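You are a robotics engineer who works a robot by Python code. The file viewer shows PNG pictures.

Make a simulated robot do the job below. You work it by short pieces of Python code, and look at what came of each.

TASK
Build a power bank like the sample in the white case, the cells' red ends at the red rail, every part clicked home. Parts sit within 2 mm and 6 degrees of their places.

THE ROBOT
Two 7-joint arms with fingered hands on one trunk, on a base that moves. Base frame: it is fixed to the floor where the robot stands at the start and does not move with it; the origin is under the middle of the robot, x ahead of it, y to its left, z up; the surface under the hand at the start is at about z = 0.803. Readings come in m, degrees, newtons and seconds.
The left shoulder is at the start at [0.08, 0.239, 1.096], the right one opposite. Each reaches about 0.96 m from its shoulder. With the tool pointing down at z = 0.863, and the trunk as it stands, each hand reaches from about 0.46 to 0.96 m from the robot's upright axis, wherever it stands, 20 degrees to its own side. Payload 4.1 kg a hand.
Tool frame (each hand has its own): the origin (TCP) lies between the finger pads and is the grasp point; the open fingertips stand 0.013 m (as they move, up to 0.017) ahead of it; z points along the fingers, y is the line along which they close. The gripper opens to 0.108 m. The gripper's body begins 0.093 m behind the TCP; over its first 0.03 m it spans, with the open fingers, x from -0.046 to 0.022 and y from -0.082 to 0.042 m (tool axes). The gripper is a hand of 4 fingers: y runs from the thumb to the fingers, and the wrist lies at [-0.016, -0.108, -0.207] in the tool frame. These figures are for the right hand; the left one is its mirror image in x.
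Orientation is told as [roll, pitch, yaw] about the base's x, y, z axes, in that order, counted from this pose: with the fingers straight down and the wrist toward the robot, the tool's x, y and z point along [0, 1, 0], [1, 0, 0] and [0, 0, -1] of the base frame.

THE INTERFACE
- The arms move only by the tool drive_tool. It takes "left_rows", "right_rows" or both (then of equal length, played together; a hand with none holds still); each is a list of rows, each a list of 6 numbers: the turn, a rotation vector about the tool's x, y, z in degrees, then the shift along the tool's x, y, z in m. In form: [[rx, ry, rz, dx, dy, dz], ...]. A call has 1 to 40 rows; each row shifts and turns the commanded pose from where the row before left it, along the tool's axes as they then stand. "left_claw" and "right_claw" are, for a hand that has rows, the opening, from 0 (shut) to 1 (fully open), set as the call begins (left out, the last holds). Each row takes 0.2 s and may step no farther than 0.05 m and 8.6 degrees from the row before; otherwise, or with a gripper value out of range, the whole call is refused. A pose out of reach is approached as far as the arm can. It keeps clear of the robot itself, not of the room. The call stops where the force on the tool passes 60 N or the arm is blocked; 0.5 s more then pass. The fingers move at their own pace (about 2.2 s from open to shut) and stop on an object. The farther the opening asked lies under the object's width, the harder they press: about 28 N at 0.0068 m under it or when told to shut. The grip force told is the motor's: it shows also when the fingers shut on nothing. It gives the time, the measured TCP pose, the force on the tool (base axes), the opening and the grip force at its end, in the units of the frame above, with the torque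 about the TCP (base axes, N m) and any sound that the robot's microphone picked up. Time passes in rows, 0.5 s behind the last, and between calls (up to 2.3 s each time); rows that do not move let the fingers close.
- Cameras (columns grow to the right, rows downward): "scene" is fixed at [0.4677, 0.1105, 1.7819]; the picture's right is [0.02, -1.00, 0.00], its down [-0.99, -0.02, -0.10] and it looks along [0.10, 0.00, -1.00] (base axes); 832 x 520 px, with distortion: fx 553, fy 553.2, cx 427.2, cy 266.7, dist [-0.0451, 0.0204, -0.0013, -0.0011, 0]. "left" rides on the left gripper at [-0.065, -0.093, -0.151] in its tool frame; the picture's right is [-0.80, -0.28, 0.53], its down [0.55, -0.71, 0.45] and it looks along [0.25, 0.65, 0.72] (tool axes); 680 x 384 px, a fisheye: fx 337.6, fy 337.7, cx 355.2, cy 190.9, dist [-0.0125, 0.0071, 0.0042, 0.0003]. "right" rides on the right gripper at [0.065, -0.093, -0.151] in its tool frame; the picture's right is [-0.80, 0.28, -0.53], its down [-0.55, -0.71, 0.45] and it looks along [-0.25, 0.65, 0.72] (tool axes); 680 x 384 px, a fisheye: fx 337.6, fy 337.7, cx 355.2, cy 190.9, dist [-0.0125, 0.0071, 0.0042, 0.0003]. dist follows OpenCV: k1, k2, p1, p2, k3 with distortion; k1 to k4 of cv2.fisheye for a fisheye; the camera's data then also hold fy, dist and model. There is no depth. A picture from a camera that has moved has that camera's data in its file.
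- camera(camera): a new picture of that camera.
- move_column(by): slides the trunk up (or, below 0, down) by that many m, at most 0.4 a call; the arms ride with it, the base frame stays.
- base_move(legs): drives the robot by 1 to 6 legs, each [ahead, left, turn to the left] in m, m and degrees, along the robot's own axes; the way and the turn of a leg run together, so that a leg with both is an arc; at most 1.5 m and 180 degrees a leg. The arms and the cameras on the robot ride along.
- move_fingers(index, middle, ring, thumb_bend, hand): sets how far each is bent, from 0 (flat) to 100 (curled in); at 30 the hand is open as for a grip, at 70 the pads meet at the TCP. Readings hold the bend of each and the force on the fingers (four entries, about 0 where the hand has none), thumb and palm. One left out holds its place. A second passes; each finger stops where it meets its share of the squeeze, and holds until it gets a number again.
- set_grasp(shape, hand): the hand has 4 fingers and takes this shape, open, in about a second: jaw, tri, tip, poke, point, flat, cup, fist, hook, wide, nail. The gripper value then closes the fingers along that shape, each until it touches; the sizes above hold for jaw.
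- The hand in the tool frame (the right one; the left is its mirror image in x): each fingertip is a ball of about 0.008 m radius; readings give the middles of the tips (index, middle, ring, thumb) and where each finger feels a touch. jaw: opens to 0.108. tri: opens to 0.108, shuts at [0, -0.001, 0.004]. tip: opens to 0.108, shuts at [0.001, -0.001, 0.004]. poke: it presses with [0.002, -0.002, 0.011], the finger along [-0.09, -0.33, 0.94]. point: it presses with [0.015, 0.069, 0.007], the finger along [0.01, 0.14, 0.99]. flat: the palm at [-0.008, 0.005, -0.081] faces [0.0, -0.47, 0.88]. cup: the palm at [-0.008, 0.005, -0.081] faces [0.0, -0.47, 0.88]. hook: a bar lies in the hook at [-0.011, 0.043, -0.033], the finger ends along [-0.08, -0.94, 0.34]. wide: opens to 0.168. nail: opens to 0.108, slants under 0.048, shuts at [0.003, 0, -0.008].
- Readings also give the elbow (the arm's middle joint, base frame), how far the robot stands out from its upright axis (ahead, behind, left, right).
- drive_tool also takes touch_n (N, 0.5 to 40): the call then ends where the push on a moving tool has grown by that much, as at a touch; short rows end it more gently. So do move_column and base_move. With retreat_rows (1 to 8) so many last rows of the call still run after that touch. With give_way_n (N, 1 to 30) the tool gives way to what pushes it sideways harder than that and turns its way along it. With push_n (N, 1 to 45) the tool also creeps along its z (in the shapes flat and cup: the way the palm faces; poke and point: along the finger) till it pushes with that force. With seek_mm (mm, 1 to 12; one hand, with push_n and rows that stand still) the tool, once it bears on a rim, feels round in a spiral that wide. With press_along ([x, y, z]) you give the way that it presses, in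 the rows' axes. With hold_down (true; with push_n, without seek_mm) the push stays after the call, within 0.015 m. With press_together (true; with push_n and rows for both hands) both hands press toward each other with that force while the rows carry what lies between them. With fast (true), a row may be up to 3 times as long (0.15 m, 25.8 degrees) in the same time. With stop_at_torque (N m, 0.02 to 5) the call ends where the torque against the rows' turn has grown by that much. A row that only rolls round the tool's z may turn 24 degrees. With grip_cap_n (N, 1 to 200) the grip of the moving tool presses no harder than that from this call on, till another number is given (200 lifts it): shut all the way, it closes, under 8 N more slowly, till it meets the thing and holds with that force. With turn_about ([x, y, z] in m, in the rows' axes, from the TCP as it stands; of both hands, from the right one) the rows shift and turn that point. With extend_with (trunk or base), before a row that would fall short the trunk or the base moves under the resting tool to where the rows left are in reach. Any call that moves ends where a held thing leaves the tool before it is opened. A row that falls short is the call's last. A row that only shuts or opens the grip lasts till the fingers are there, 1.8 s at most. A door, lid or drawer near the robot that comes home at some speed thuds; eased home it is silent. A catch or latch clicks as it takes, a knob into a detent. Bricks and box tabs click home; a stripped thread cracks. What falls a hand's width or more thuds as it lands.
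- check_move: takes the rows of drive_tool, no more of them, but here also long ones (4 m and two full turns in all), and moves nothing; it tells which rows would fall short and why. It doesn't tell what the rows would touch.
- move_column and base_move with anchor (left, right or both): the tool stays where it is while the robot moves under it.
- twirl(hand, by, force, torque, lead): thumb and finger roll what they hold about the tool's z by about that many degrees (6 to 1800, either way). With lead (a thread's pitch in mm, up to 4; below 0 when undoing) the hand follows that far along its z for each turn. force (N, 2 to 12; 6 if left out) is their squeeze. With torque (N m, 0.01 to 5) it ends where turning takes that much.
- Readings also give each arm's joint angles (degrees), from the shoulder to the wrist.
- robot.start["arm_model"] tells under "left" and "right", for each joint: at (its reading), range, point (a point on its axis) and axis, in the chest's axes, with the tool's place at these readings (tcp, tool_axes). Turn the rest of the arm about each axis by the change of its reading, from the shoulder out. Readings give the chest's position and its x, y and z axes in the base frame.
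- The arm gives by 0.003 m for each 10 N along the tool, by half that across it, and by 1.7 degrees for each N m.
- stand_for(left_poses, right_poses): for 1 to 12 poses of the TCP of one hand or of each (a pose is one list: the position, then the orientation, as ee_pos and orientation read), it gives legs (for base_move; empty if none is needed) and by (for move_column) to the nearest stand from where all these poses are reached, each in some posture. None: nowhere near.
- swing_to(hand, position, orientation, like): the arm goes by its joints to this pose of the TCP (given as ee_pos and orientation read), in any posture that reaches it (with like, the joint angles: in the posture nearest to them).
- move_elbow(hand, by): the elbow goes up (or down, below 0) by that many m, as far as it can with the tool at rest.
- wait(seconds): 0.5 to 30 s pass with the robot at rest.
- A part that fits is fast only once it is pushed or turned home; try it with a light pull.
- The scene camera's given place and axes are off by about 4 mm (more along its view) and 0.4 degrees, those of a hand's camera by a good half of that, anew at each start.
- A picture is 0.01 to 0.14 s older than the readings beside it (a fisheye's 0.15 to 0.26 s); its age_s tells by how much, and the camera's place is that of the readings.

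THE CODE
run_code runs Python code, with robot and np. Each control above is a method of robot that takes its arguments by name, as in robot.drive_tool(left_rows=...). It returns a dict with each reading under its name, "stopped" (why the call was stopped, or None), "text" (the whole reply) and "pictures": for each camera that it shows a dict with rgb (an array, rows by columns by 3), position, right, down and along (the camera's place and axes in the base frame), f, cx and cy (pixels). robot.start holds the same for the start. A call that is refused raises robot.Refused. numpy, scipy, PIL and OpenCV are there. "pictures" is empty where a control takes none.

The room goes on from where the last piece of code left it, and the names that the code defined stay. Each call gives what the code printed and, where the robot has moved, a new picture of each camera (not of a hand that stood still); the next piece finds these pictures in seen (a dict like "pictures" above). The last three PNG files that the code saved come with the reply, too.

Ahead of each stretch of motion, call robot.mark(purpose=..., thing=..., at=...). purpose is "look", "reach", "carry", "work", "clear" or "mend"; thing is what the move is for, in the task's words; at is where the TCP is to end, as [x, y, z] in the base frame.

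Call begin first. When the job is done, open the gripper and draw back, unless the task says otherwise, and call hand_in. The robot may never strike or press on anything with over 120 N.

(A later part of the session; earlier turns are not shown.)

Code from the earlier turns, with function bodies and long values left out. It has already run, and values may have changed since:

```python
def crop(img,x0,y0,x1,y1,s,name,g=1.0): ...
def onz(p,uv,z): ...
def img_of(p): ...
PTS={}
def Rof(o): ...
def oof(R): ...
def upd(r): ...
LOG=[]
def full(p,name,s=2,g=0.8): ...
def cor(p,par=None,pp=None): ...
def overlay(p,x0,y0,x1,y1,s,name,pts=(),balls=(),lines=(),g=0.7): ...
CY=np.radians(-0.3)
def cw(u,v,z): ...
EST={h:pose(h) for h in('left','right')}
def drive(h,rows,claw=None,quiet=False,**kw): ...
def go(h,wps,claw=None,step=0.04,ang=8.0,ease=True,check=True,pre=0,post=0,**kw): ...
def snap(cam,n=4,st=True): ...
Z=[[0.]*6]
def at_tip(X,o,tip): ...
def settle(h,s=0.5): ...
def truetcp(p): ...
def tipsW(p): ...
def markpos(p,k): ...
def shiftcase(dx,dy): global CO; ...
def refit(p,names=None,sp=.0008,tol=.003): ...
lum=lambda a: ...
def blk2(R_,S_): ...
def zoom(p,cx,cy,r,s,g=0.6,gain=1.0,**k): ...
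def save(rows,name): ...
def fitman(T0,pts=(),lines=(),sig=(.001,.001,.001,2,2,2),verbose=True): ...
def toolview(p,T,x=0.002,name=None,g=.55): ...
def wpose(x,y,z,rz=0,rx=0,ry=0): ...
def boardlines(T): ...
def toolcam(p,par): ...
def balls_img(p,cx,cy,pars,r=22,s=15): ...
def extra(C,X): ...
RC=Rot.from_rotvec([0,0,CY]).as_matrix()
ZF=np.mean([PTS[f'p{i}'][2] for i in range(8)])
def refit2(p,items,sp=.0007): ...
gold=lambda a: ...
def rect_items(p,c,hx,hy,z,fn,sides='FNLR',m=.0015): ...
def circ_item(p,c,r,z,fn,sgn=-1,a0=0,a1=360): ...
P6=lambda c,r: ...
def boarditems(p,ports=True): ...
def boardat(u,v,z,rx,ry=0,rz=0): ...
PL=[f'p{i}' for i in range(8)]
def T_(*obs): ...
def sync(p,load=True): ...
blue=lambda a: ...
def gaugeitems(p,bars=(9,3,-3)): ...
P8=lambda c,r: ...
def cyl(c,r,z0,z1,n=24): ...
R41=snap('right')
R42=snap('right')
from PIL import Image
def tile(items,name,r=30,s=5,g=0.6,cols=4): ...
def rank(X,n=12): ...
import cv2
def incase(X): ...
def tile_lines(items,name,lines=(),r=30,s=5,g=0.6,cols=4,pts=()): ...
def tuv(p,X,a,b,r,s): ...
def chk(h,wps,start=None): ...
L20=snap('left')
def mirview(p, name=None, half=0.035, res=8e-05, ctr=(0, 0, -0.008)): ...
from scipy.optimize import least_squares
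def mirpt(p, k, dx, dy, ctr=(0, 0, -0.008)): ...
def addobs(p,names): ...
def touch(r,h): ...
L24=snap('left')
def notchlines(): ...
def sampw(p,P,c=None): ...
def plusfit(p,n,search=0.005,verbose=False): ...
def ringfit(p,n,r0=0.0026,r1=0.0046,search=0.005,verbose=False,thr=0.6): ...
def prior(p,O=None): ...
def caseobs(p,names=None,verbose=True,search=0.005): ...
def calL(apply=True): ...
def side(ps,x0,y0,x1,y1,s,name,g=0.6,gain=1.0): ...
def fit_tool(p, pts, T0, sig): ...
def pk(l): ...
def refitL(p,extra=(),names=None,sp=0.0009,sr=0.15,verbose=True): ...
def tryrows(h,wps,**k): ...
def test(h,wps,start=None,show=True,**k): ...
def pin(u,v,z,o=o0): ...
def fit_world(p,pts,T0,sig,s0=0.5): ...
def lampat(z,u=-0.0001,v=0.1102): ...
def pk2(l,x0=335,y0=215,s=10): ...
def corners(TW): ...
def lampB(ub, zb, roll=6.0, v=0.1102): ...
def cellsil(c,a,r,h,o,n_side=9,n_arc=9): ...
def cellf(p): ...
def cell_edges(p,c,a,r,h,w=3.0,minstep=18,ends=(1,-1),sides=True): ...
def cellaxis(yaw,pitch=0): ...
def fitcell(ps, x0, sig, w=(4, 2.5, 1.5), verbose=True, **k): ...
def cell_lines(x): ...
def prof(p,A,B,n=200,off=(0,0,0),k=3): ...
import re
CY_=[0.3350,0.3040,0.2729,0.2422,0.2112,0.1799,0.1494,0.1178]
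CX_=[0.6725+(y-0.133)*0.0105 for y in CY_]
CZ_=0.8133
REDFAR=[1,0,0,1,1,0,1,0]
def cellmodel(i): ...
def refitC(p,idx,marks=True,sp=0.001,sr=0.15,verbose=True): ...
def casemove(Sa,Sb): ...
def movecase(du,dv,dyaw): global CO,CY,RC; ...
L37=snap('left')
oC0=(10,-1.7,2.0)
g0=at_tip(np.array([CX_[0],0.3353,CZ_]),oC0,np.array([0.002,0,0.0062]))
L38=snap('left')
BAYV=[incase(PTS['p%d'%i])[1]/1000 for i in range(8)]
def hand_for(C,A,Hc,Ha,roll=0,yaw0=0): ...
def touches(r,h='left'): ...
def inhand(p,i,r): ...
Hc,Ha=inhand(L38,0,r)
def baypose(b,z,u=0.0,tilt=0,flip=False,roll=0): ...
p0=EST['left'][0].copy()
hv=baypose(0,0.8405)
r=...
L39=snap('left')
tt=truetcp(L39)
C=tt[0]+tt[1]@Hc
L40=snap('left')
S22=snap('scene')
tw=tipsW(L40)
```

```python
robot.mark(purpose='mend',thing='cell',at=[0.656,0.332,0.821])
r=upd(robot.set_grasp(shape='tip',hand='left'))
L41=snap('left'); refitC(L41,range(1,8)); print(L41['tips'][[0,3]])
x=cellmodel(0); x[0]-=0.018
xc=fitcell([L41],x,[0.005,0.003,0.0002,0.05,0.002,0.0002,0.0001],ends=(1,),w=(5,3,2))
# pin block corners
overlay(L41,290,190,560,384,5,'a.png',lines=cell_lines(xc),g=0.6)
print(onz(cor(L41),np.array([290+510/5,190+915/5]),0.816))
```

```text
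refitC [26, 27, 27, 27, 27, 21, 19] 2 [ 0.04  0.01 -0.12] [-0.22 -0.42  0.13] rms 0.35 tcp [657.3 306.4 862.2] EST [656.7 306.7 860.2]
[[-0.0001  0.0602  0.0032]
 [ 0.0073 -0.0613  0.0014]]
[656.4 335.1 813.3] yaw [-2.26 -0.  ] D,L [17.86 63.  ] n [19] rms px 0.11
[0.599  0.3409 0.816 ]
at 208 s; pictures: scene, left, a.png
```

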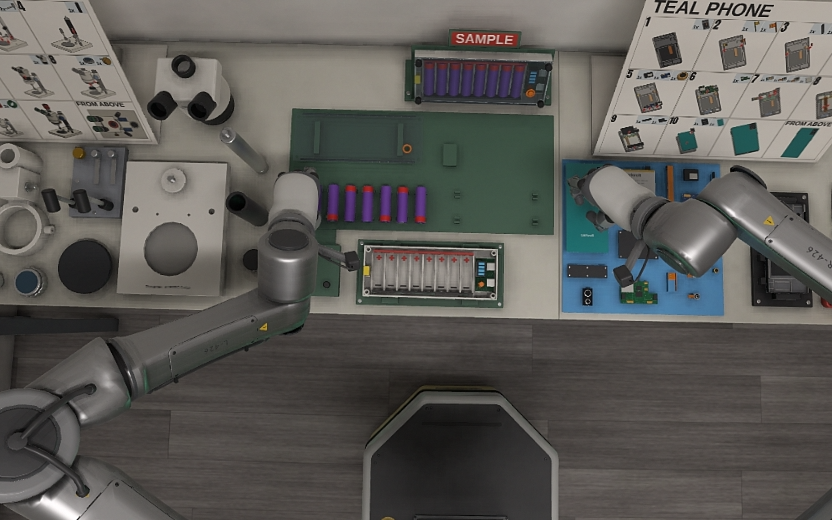

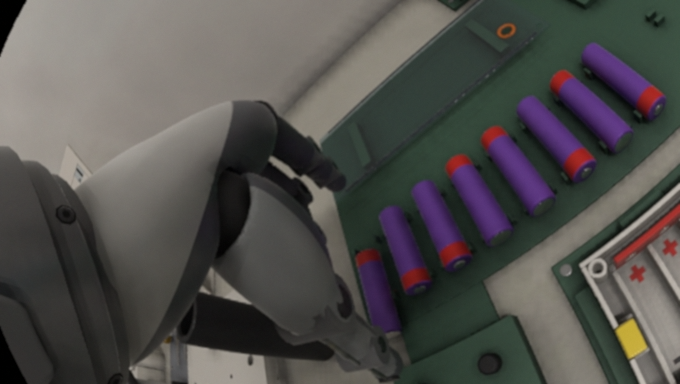

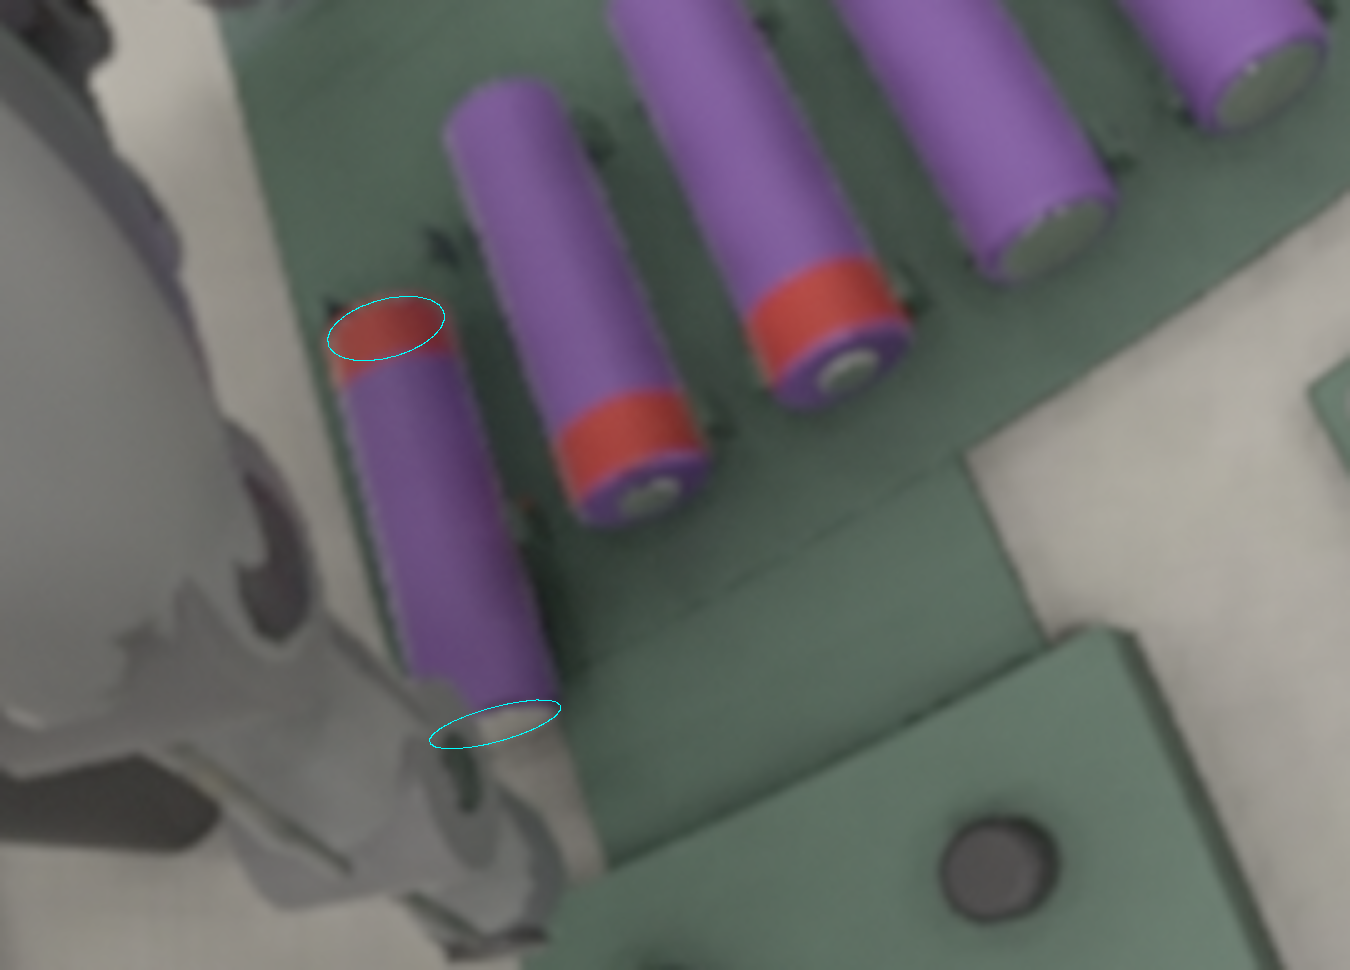

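```python
CYAW=[-0.6]*8; CX_[0]=0.6564+0.0007; CY_[0]=0.3351; CYAW[0]=-2.26
def cellmodel(i):
    far=CX_[i]+(0.0308 if REDFAR[i] else 0.0314)
    return np.array([far-0.0315,CY_[i],CZ_,np.radians(CYAW[i]),0,0.009,0.0315])
HC0=np.array([0.002,-0.0005,0.0065]); HA0=np.array([-0.052,0.9985,0.013])
def grip_pose(i,dz=0,roll=0,flip=False):
    x=cellmodel(i); A=cellaxis(x[3]); up=Rof((roll,0,0))@np.array([0,0,-1.0])
    return hand_for(x[:3]+dz*up,-A if flip else A,HC0,HA0,roll,-179 if flip else 0)
sync(L41)
print(grip_pose(0,0,10))
r=go('left',[grip_pose(0,0.030,10),grip_pose(0,0.016,10)],claw=0.68,step=0.015)
L42=snap('left'); refitC(L42,range(8)); tw=tipsW(L42); print(L42['tips'][[0,3]],tw[[0,3]])
overlay(L42,310,140,500,384,4,'a.png',lines=sum([cell_lines(cellmodel(i)) for i in range(2)],[]),balls=[(tw[0],0.008),(tw[3],0.008)],g=0.6)
```

```text
(array([0.6568, 0.332 , 0.8194]), (10, np.float64(-1.2525728314887596), np.float64(0.5460726407923788)))
t=211.9 left pos [654.8 331.8 834.9] ori [9.7, -1.7, 0.5] F [-0.5, -0.3, 0.2] T [0.04, -0.05, 0.0] w 0.0733 grip 0.1 ff [0.0, 0.0, 0.0, 0.1, 0.0, 0.0] stopped None
   | left joints allow a turn about the tool's z of: [40.0, -110.0]
  refitC [24, 27, 27, 27, 27, 18, 19, 11] 1 [ 0.03  0.02 -0.09] [ 0.38 -1.27  0.4 ] rms 0.33 tcp [656.3 329.1 835.8] EST [656.8 329.2 835.1]
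[[-0.0002  0.044   0.0042]
 [ 0.0048 -0.0438  0.0026]] [[0.7004 0.33   0.8328]
 [0.6125 0.3339 0.8328]]
at 212 s; pictures: scene, left, a.png
```

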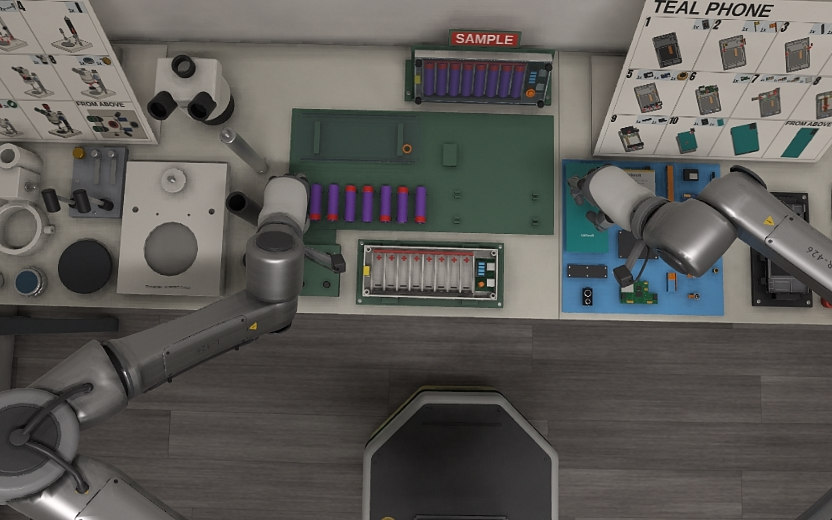

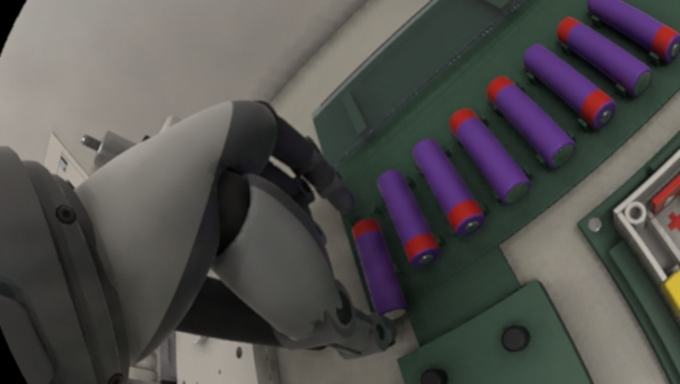

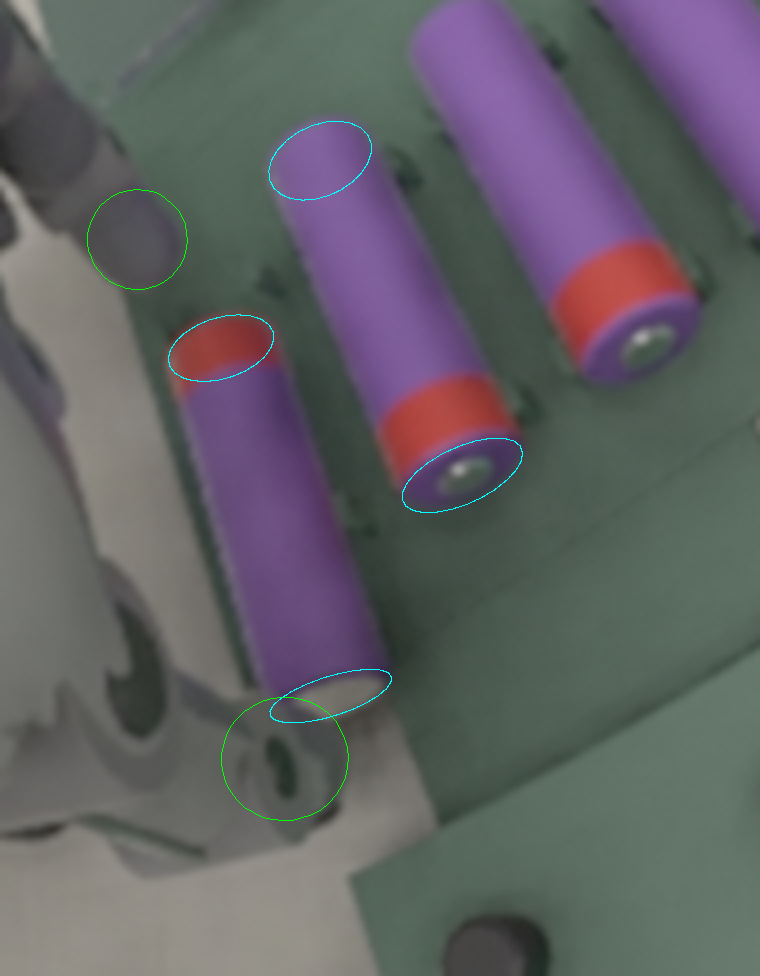

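```python
sync(L42)
r=go('left',[grip_pose(0,0,10)],step=0.007,touch_n=5)
r=drive('left',Z,claw=0.0,grip_cap_n=10); touch(r,'left')
L43=snap('left'); refitC(L43,range(1,8)); tw=tipsW(L43); print(L43['tips'][[0,3]],tw[[0,3]])
xc=fitcell([L43],cellmodel(0),[0.003,0.003,0.0002,0.05,0.002,0.0002,0.0001],ends=(1,),w=(4,2))
overlay(L43,310,140,500,384,4,'a.png',lines=cell_lines(xc),balls=[(tw[0],0.008),(tw[3],0.008)],g=0.6)
```

```text
t=213.7 left pos [656.  334.5 816.3] ori [10.1, -1.0, 0.4] F [-0.6, -0.1, -1.0] T [0.0, 0.02, 0.02] w 0.0724 grip 0.0 ff [0.1, 0.0, 0.1, 0.0, 0.0, 0.1] stopped None
   | left joints allow a turn about the tool's z of: [40.0, -110.0]
t=215.0 left pos [656.  334.5 816.8] ori [10.1, -1.0, 0.4] F [0.9, 1.7, 0.6] T [0.0, 0.06, 0.02] w 0.0627 grip 10.0 ff [8.2, 0.0, 0.0, 0.0, 7.9, 0.0] stopped None
   | left joints allow a turn about the tool's z of: [40.0, -110.0]
['left_fingertips: [[0.0003, 0.0366, 0.0051], [0.0082, -0.0035, -0.0561], [0.0272, -0.0071, -0.0644], [0.0038, -0.0385, 0.0026]]', 'left_touch: [[-0.0001, 0.0318, 0.004], -, -, [0.0035, -0.0315, 0.0035]]']
  refitC [26, 27, 27, 18, 18, 12, 1] 1 [0.05 0.03 0.04] [ 0.72 -0.63  0.8 ] rms 0.38 tcp [656.9 332.  818.8] EST [656.8 332.  819.4]
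[[-0.0002  0.0377  0.0051]
 [ 0.0038 -0.0385  0.0026]] [[0.6947 0.333  0.8143]
 [0.6184 0.3359 0.8163]]
[656.  335.2 813.3] yaw [-2.93 -0.  ] D,L [17.92 63.  ] n [10] rms px 0.11
at 216 s; pictures: scene, left, a.png
```

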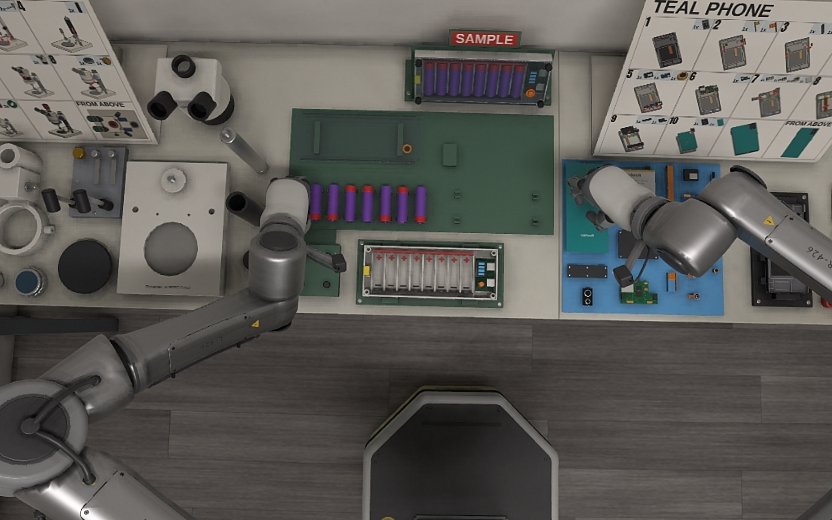

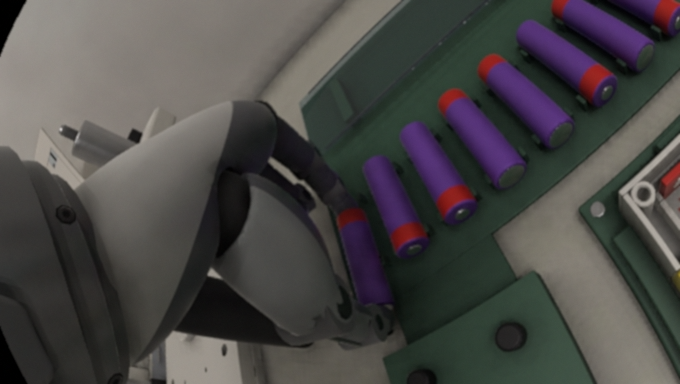

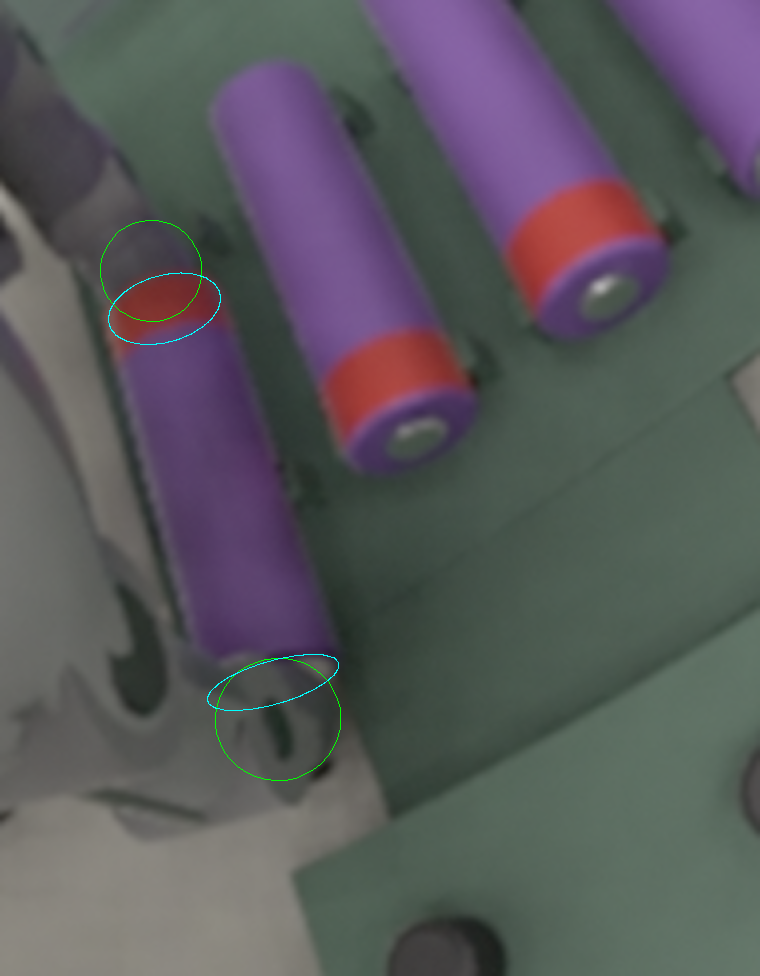

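```python
def inhand(p,x,r):
    tt=truetcp(p); Hc=tt[1].T@(x[:3]-tt[0]); Ha=tt[1].T@cellaxis(x[3],x[4])
    t=touches(r); tp=np.array(p['tips']); ym=((t[0][1]+t[3][1])/2+(tp[0,1]+tp[3,1])/2)/2
    if Ha[1]<0: Ha=-Ha
    print('Hc',(Hc*1000).round(1),'mid y',round(ym*1000,2),'Ha',Ha.round(3)); Hc[1]=(Hc[1]+ym)/2
    return Hc,Ha
Hc,Ha=inhand(L43,xc,r)
sync(L43); p0=EST['left'][0].copy(); o0=tuple(oof(EST['left'][1]))
hv=baypose(0,0.8405); print(hv)
robot.mark(purpose='carry',thing='cell',at=[float(x) for x in baypose(0,0.834)[0]])
r=go('left',[(p0+[0,-0.001,0.015],o0),(p0+[-0.010,-0.018,0.04],o0),((0.60,0.25,0.87),(4,-1.2,1.5)),(hv[0]+[0.004,0.004,0.014],hv[1]),hv],step=0.03)
touch(r,'left')
L44=snap('left'); oo=refitL(L44)
full(L44,'a.png',s=2)
tt=truetcp(L44); C=tt[0]+tt[1]@Hc; print('cell',incase(C).round(1), 'axis',(RC.T@tt[1]@Ha).round(3))
```

```text
Hc [ 2.2 -1.   5.9] mid y -0.13 Ha [-0.06   0.998  0.004]
(array([0.5541, 0.1874, 0.8464]), (0, np.float64(-0.2540592711135628), np.float64(2.644717985129863)))
t=217.8 left pos [553.4 187.7 844.5] ori [0.0, -0.6, 2.6] F [0.3, -0.9, -0.5] T [-0.01, -0.01, -0.01] w 0.0619 grip 10.0 ff [8.6, 0.0, 0.1, 0.1, 8.7, 0.1] stopped None
   | left joints allow a turn about the tool's z of: [60.0, -70.0]
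['left_fingertips: [[0.0, 0.0371, 0.0049], [0.0086, -0.0022, -0.0645], [0.027, -0.0043, -0.0714], [0.0038, -0.0385, 0.0026]]', 'left_touch: [[0.0002, 0.0319, 0.0045], -, -, [0.0034, -0.0315, 0.0031]]']
  refitL 9 [0.08 0.01 0.18] [-0.91  0.34  1.6 ] rms 1.03 tcp [553.8 186.5 846.4] EST [554.1 187.4 846.4]
cell [ -0.2  90.3 840.5] axis [1.    0.002 0.004]
at 218 s; pictures: scene, left, a.png
```

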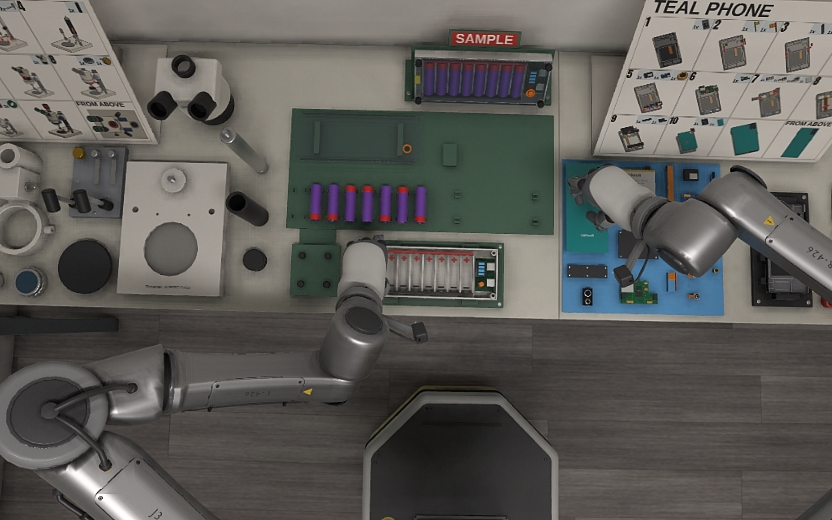

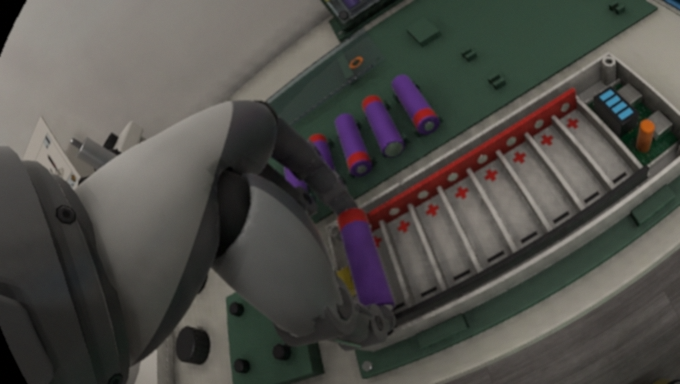

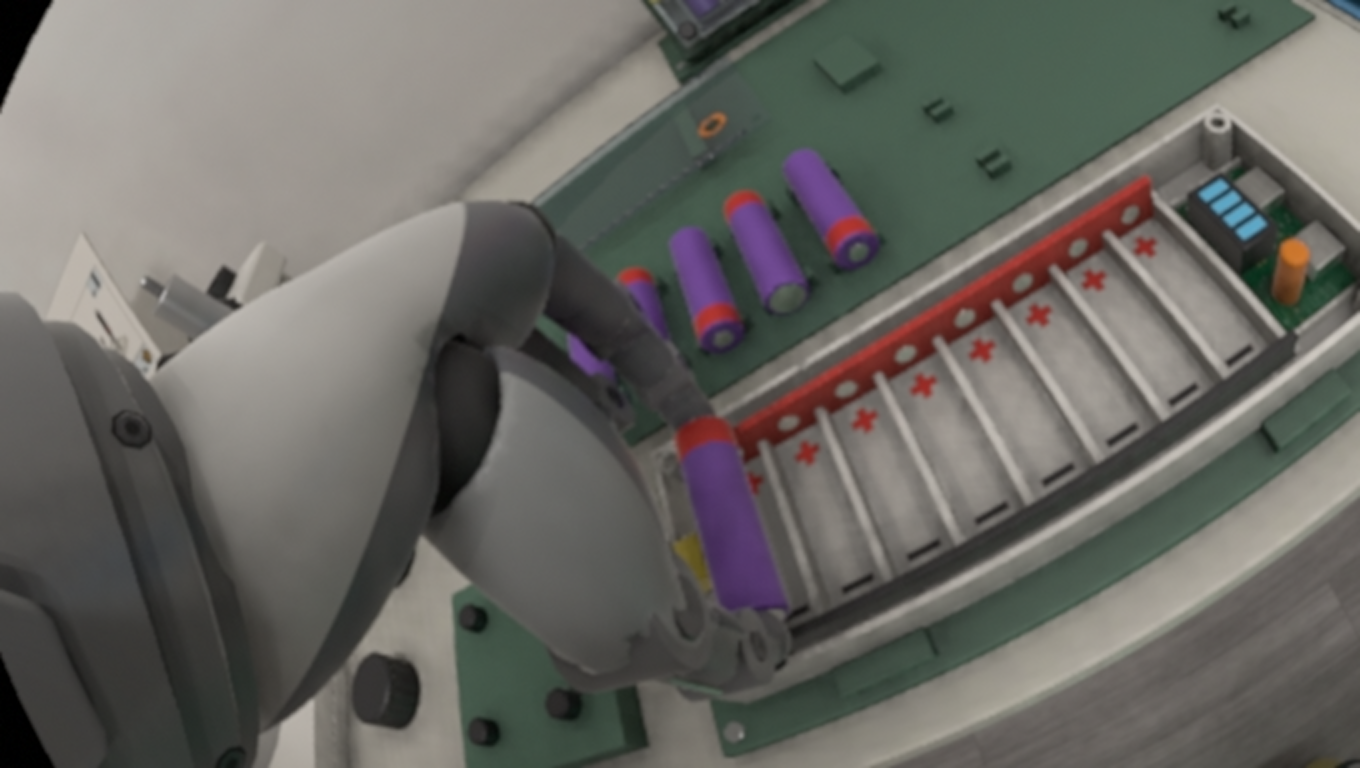

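```python
oo=refitL(L44,names=PL[1:]+['hFR'])
tt=truetcp(L44); C=tt[0]+tt[1]@Hc; A=tt[1]@Ha; print('cell',incase(C).round(1))
def held_model(p):
    tt=truetcp(p); C=tt[0]+tt[1]@Hc; A=tt[1]@Ha
    if A[0]<0: A=-A
    return np.r_[C,np.arctan2(A[1],A[0]),np.arcsin(A[2]),0.009,0.0315]
def raillines():
    L=[]
    for u in (0.0331,0.0363,-0.0331,-0.0363): 
        for v0 in np.arange(-0.075,0.1,0.025): L.append((cw(u,v0,0.8277),cw(u,v0+0.025,0.8277)))
    for v0 in np.arange(-0.075,0.1,0.025): L.append((cw(0.0331,v0,ZF),cw(0.0331,v0+0.025,ZF)))
    return L
xh=held_model(L44)
overlay(L44,320,170,470,345,6,'a.png',lines=cell_lines(xh)+raillines(),g=0.6)
# rail top edges in the near-vertical views
for nm,p in [('L44',L44),('R41',R41),('R42',R42),('L24',L24),('L20',L20)]:
    us=np.arange(-0.046,0.0461,0.0001); out=[]
    for vv in (-0.03,0.0,0.035):
        P=np.array([[cw(u,vv+dv,0.8277) for u in us] for dv in np.linspace(-0.004,0.004,9)])
        f,ok=sampw(p,P); 
        f=f.mean(0); out.append(np.where(ok.all(0)[:,None],f,0))
    globals()['prof_'+nm]=np.mean(out,0)
im=np.vstack([np.repeat(globals()['prof_'+nm][None],70,0) for nm in ('L44','R41','R42','L24','L20')])
im=np.ascontiguousarray((255*(np.clip(im,0,255)/255)**0.5).astype(np.uint8))
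for u in (-43.7,-41.5,-36.3,-33.1,33.1,36.3,41.5,43.7): cv2.line(im,(int((u+46)*10),0),(int((u+46)*10),350),(0,255,255),1)
Image.fromarray(im).save('b.png')
```

```text
refitL 8 [-0.07  0.    0.09] [-0.41  0.36  0.78] rms 0.19 tcp [554.3 186.5 845.6] EST [554.1 187.4 846.4]
cell [  0.3  90.3 839.6]
at 218 s; pictures: a.png, b.png
```

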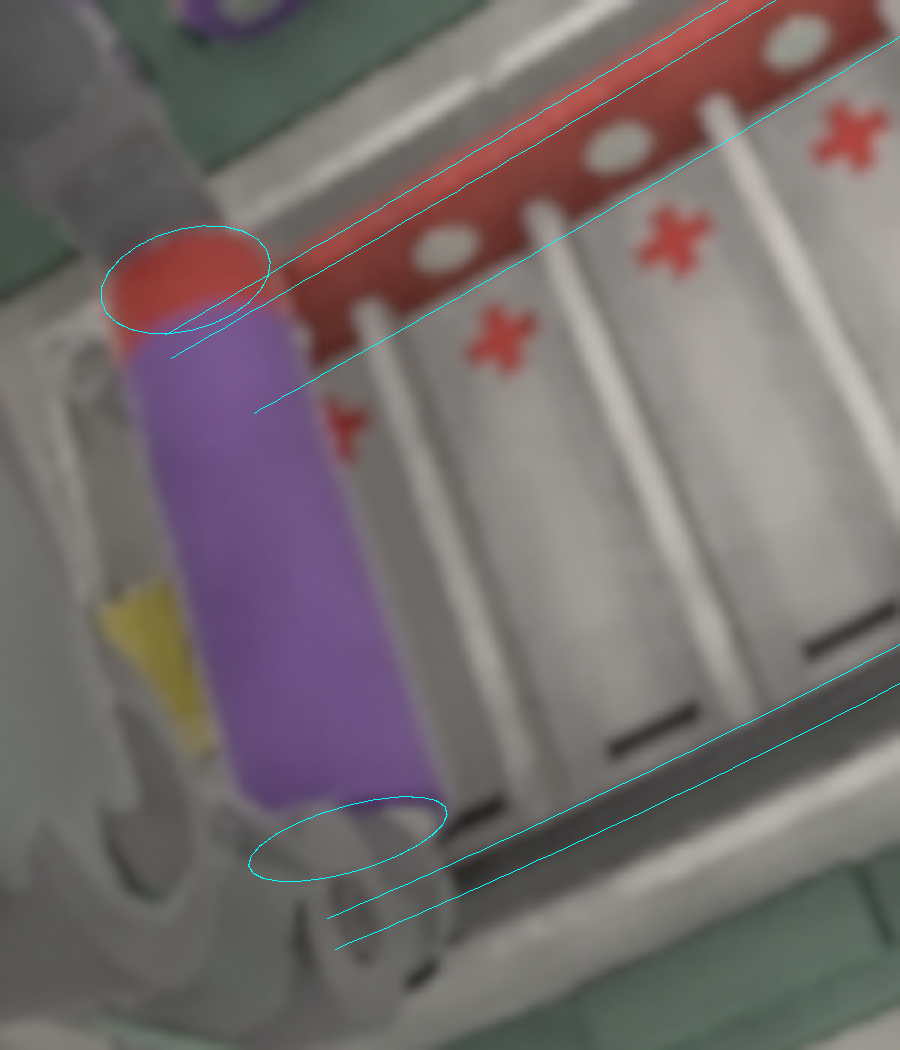

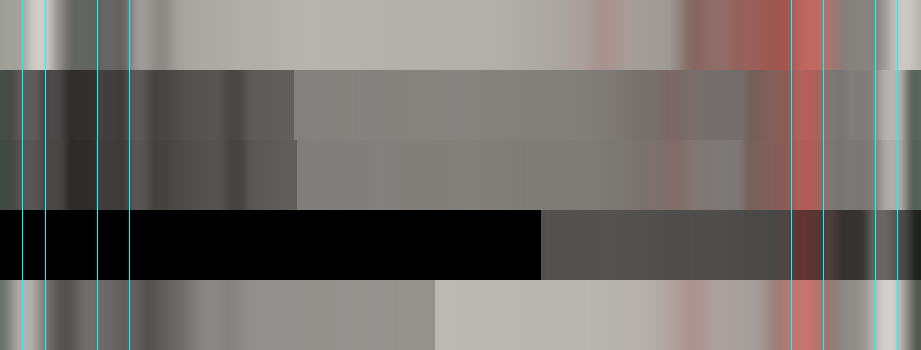

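```python
sync(L44)
r=go('left',[baypose(0,0.8315,u=0.0002)],step=0.002,ease=False,touch_n=3)
touch(r,'left')
L45=snap('left'); oo=refitL(L45,names=PL[1:]+['hFR'])
xh=held_model(L45); print('cell',incase(xh[:3]).round(1),[incase(t).round(1) for t in tipsW(L45)[[0,3]]])
overlay(L45,320,170,470,345,6,'a.png',lines=cell_lines(xh)+raillines(),g=0.6)
R49=snap('right'); crop(img_of(R49),30,0,170,60,9,'b.png',g=0.7)
```

```text
t=219.9 left pos [553.3 189.5 841.1] ori [0.0, -0.1, 2.7] F [0.9, -0.4, 0.3] T [0.01, 0.04, 0.01] w 0.0618 grip 9.9 ff [8.6, 0.0, 0.0, 0.0, 8.9, 0.0] stopped stopped in row 5 (left hand): the force on the tool changed by as much as was asked; the commanded pose now lies on the row's line, as far along as the tool got
   | left joints allow a turn about the tool's z of: [60.0, -70.0]
   | stopped in row 5 (left hand): the force on the tool changed by as much as was asked; the commanded pose now lies on the row's line, as far along as the tool got
['left_fingertips: [[0.0, 0.0371, 0.0049], [0.0086, -0.0022, -0.0645], [0.027, -0.0043, -0.0714], [0.0038, -0.0385, 0.0026]]', 'left_touch: [[-0.0003, 0.0322, 0.0052], -, -, [0.0031, -0.0332, 0.0035]]']
  refitL 8 [-0.05  0.01  0.04] [-0.41 -0.67  0.27] rms 0.13 tcp [554.2 187.6 842. ] EST [553.3 189.5 841.1]
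cell [  0.1  91.4 836. ] [array([ 37.9,  91.5, 837.1]), array([-37.8,  90.7, 839.4])]
at 221 s; pictures: scene, left, a.png, b.png
```

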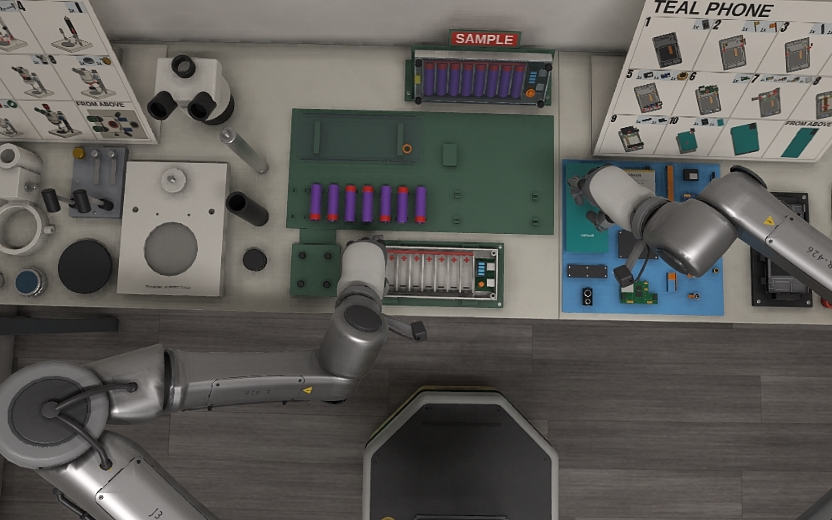

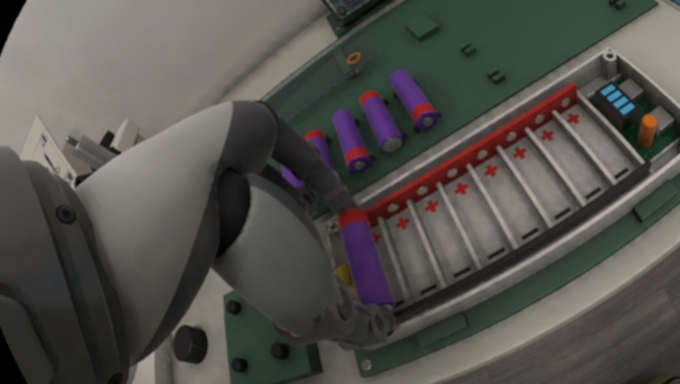

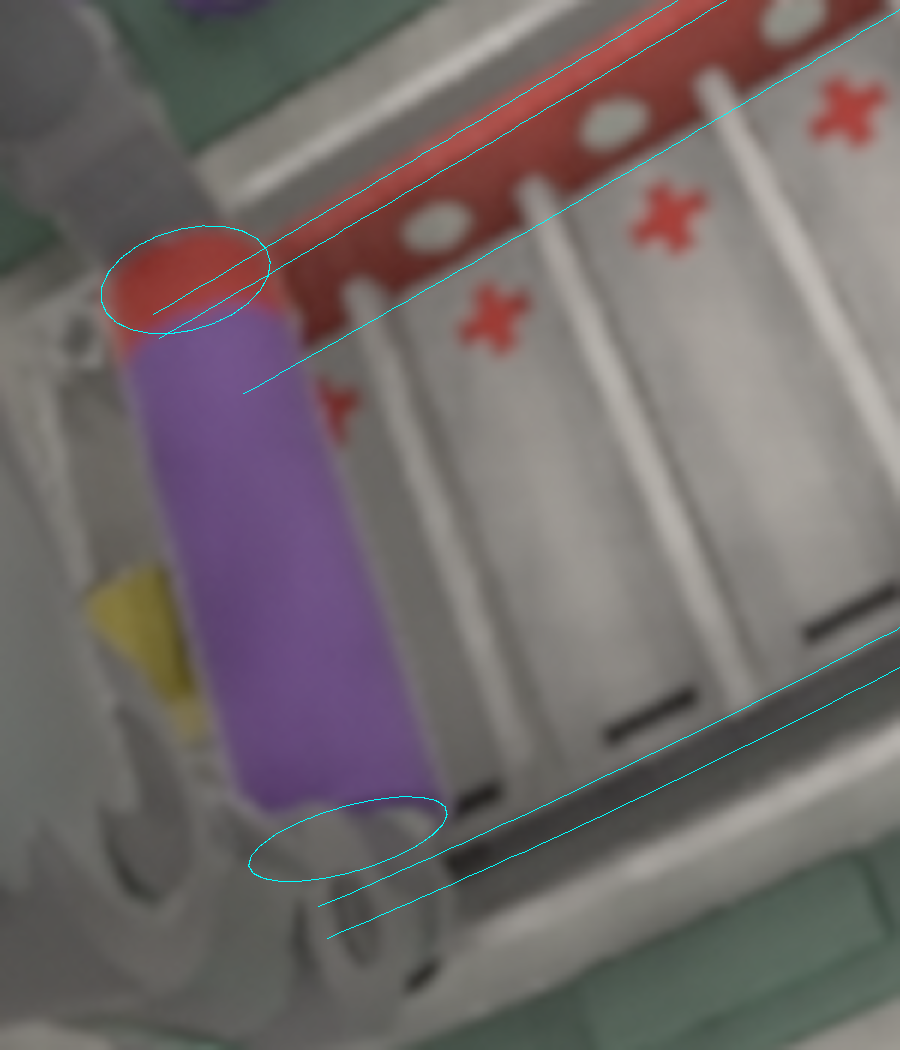

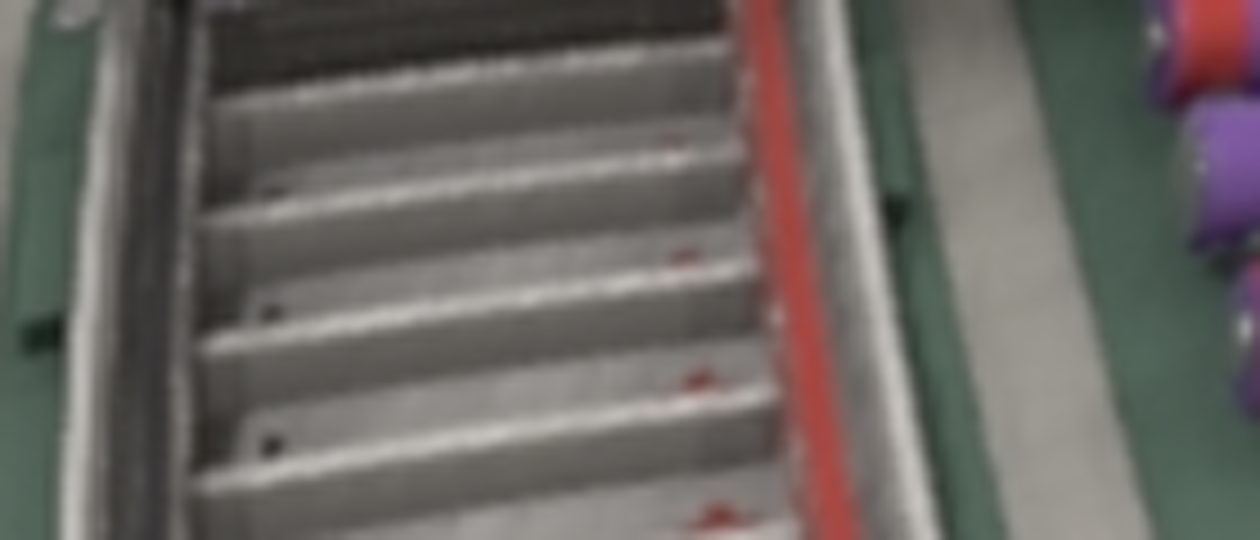

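```python
r=drive('left',Z+[[0,0,0,0,0,-0.001]],claw=0.66); touch(r,'left')
L46=snap('left'); oo=refitL(L46,names=PL[1:]+['hFR'])
def seat(b): return np.r_[cw(0,BAYV[b],0.8193),CY,0,0.009,0.0315]
overlay(L46,320,170,470,345,6,'a.png',lines=cell_lines(seat(0)),g=0.6)
xs=fitcell([L46],seat(0),[0.002,0.0005,0.005,0.01,0.1,0.0002,0.0001],ends=(1,),w=(4,2)); print(incase(xs[:3]))
```

```text
t=222.9 left pos [554.1 189.2 843.6] ori [0.0, -0.2, 2.7] F [-0.6, -0.4, -0.5] T [-0.02, 0.01, 0.03] w 0.07 grip 0.1 ff [0.0, 0.0, 0.1, 0.0, 0.0, 0.1] stopped None
   | left joints allow a turn about the tool's z of: [60.0, -70.0]
['left_fingertips: [[-0.0002, 0.044, 0.0045], [0.0095, -0.0048, -0.0555], [0.0265, -0.0057, -0.0645], [0.0054, -0.0426, 0.0034]]']
  refitL 8 [-0.    0.03  0.04] [-1.1  -0.46 -1.01] rms 0.16 tcp [554.3 187.6 842.8] EST [553.3 189.5 842.1]
numpy/_core/_methods.py:222: RuntimeWarning: Degrees of freedom <= 0 for slice
  ret = _var(a, axis=axis, dtype=dtype, out=out, ddof=ddof,
numpy/_core/_methods.py:180: RuntimeWarning: invalid value encountered in divide
  arrmean = um.true_divide(arrmean, div, out=arrmean,
numpy/_core/_methods.py:214: RuntimeWarning: invalid value encountered in scalar divide
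  ret = ret.dtype.type(ret / rcount)
[553.4 189.6 819.3] yaw [-0.81  0.  ] D,L [18. 63.] n [] rms px nan
[  0.      91.2222 819.3   ]
at 223 s; pictures: scene, left, a.png
```

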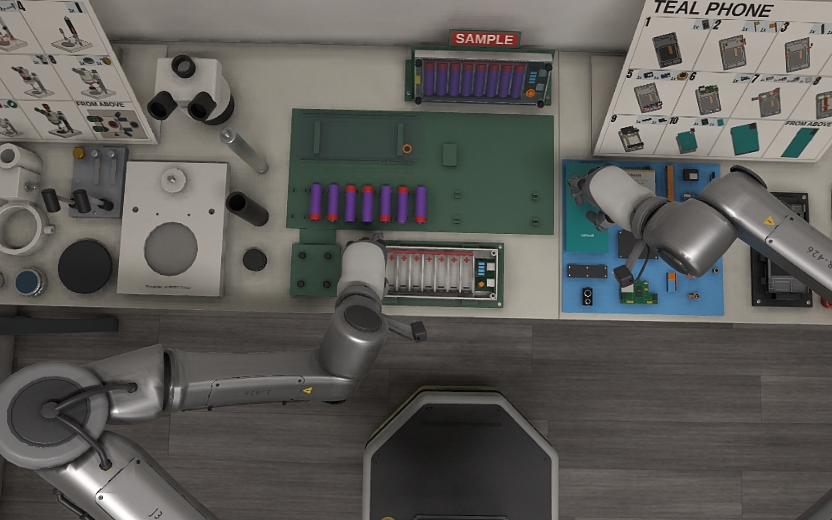

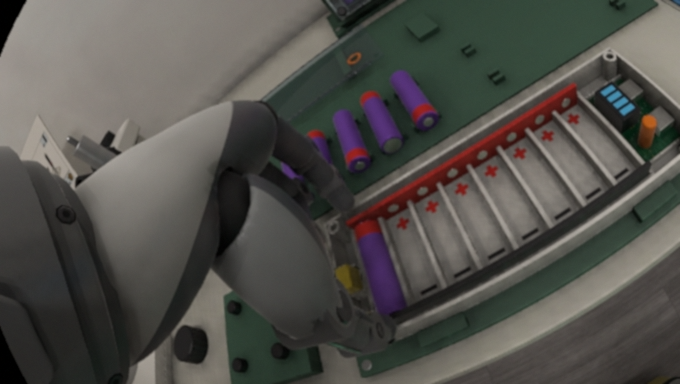

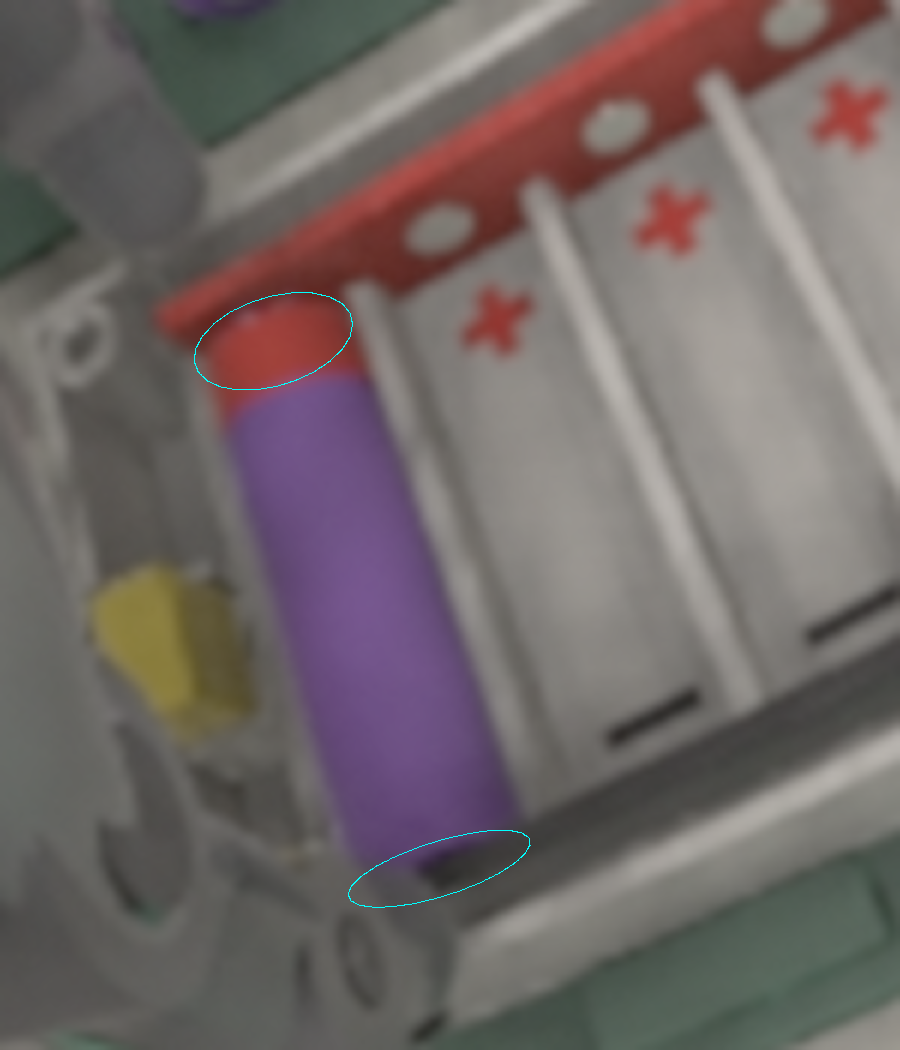

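```python
sync(L46)
robot.mark(purpose='work',thing='cell',at=[float(x) for x in EST['left'][0]-[0,0,0.003]])
r=drive('left',Z*3+[[0,0,0,0,0,0.0015]]*5,claw=0.35,touch_n=10); touch(r,'left')
L47=snap('left'); oo=refitL(L47,names=PL[1:]+['hFR'])
print([incase(t).round(1) for t in tipsW(L47)[[0,3]]])
overlay(L47,320,170,470,345,6,'a.png',lines=cell_lines(seat(0)),g=0.6)
```

```text
t=226.8 left pos [554.4 188.6 840.1] ori [0.0, -0.1, 2.7] F [-0.6, 0.1, -0.1] T [0.01, 0.0, 0.0] w 0.0301 grip 8.6 ff [0.0, 0.0, 0.0, 0.0, 0.0, 0.1] stopped stopped in row 8 (left hand): the force on the tool changed by as much as was asked; the commanded pose now lies on the row's line, as far along as the tool got
   | left joints allow a turn about the tool's z of: [70.0, -70.0]
   | heard: snap
   | stopped in row 8 (left hand): the force on the tool changed by as much as was asked; the commanded pose now lies on the row's line, as far along as the tool got
['left_fingertips: [[-0.001, 0.0156, 0.0023], [0.0092, -0.0036, -0.0555], [0.027, -0.0083, -0.0634], [-0.0007, -0.0145, 0.0008]]', 'heard: snap']
  refitL 8 [-0.07  0.03  0.08] [-1.26 -0.02  0.07] rms 0.19 tcp [554.4 187.6 841.1] EST [554.4 188.6 840.1]
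[array([ 26.8,  91.1, 836.5]), array([-26.3,  90.2, 838.5])]
at 228 s; pictures: scene, left, a.png
```

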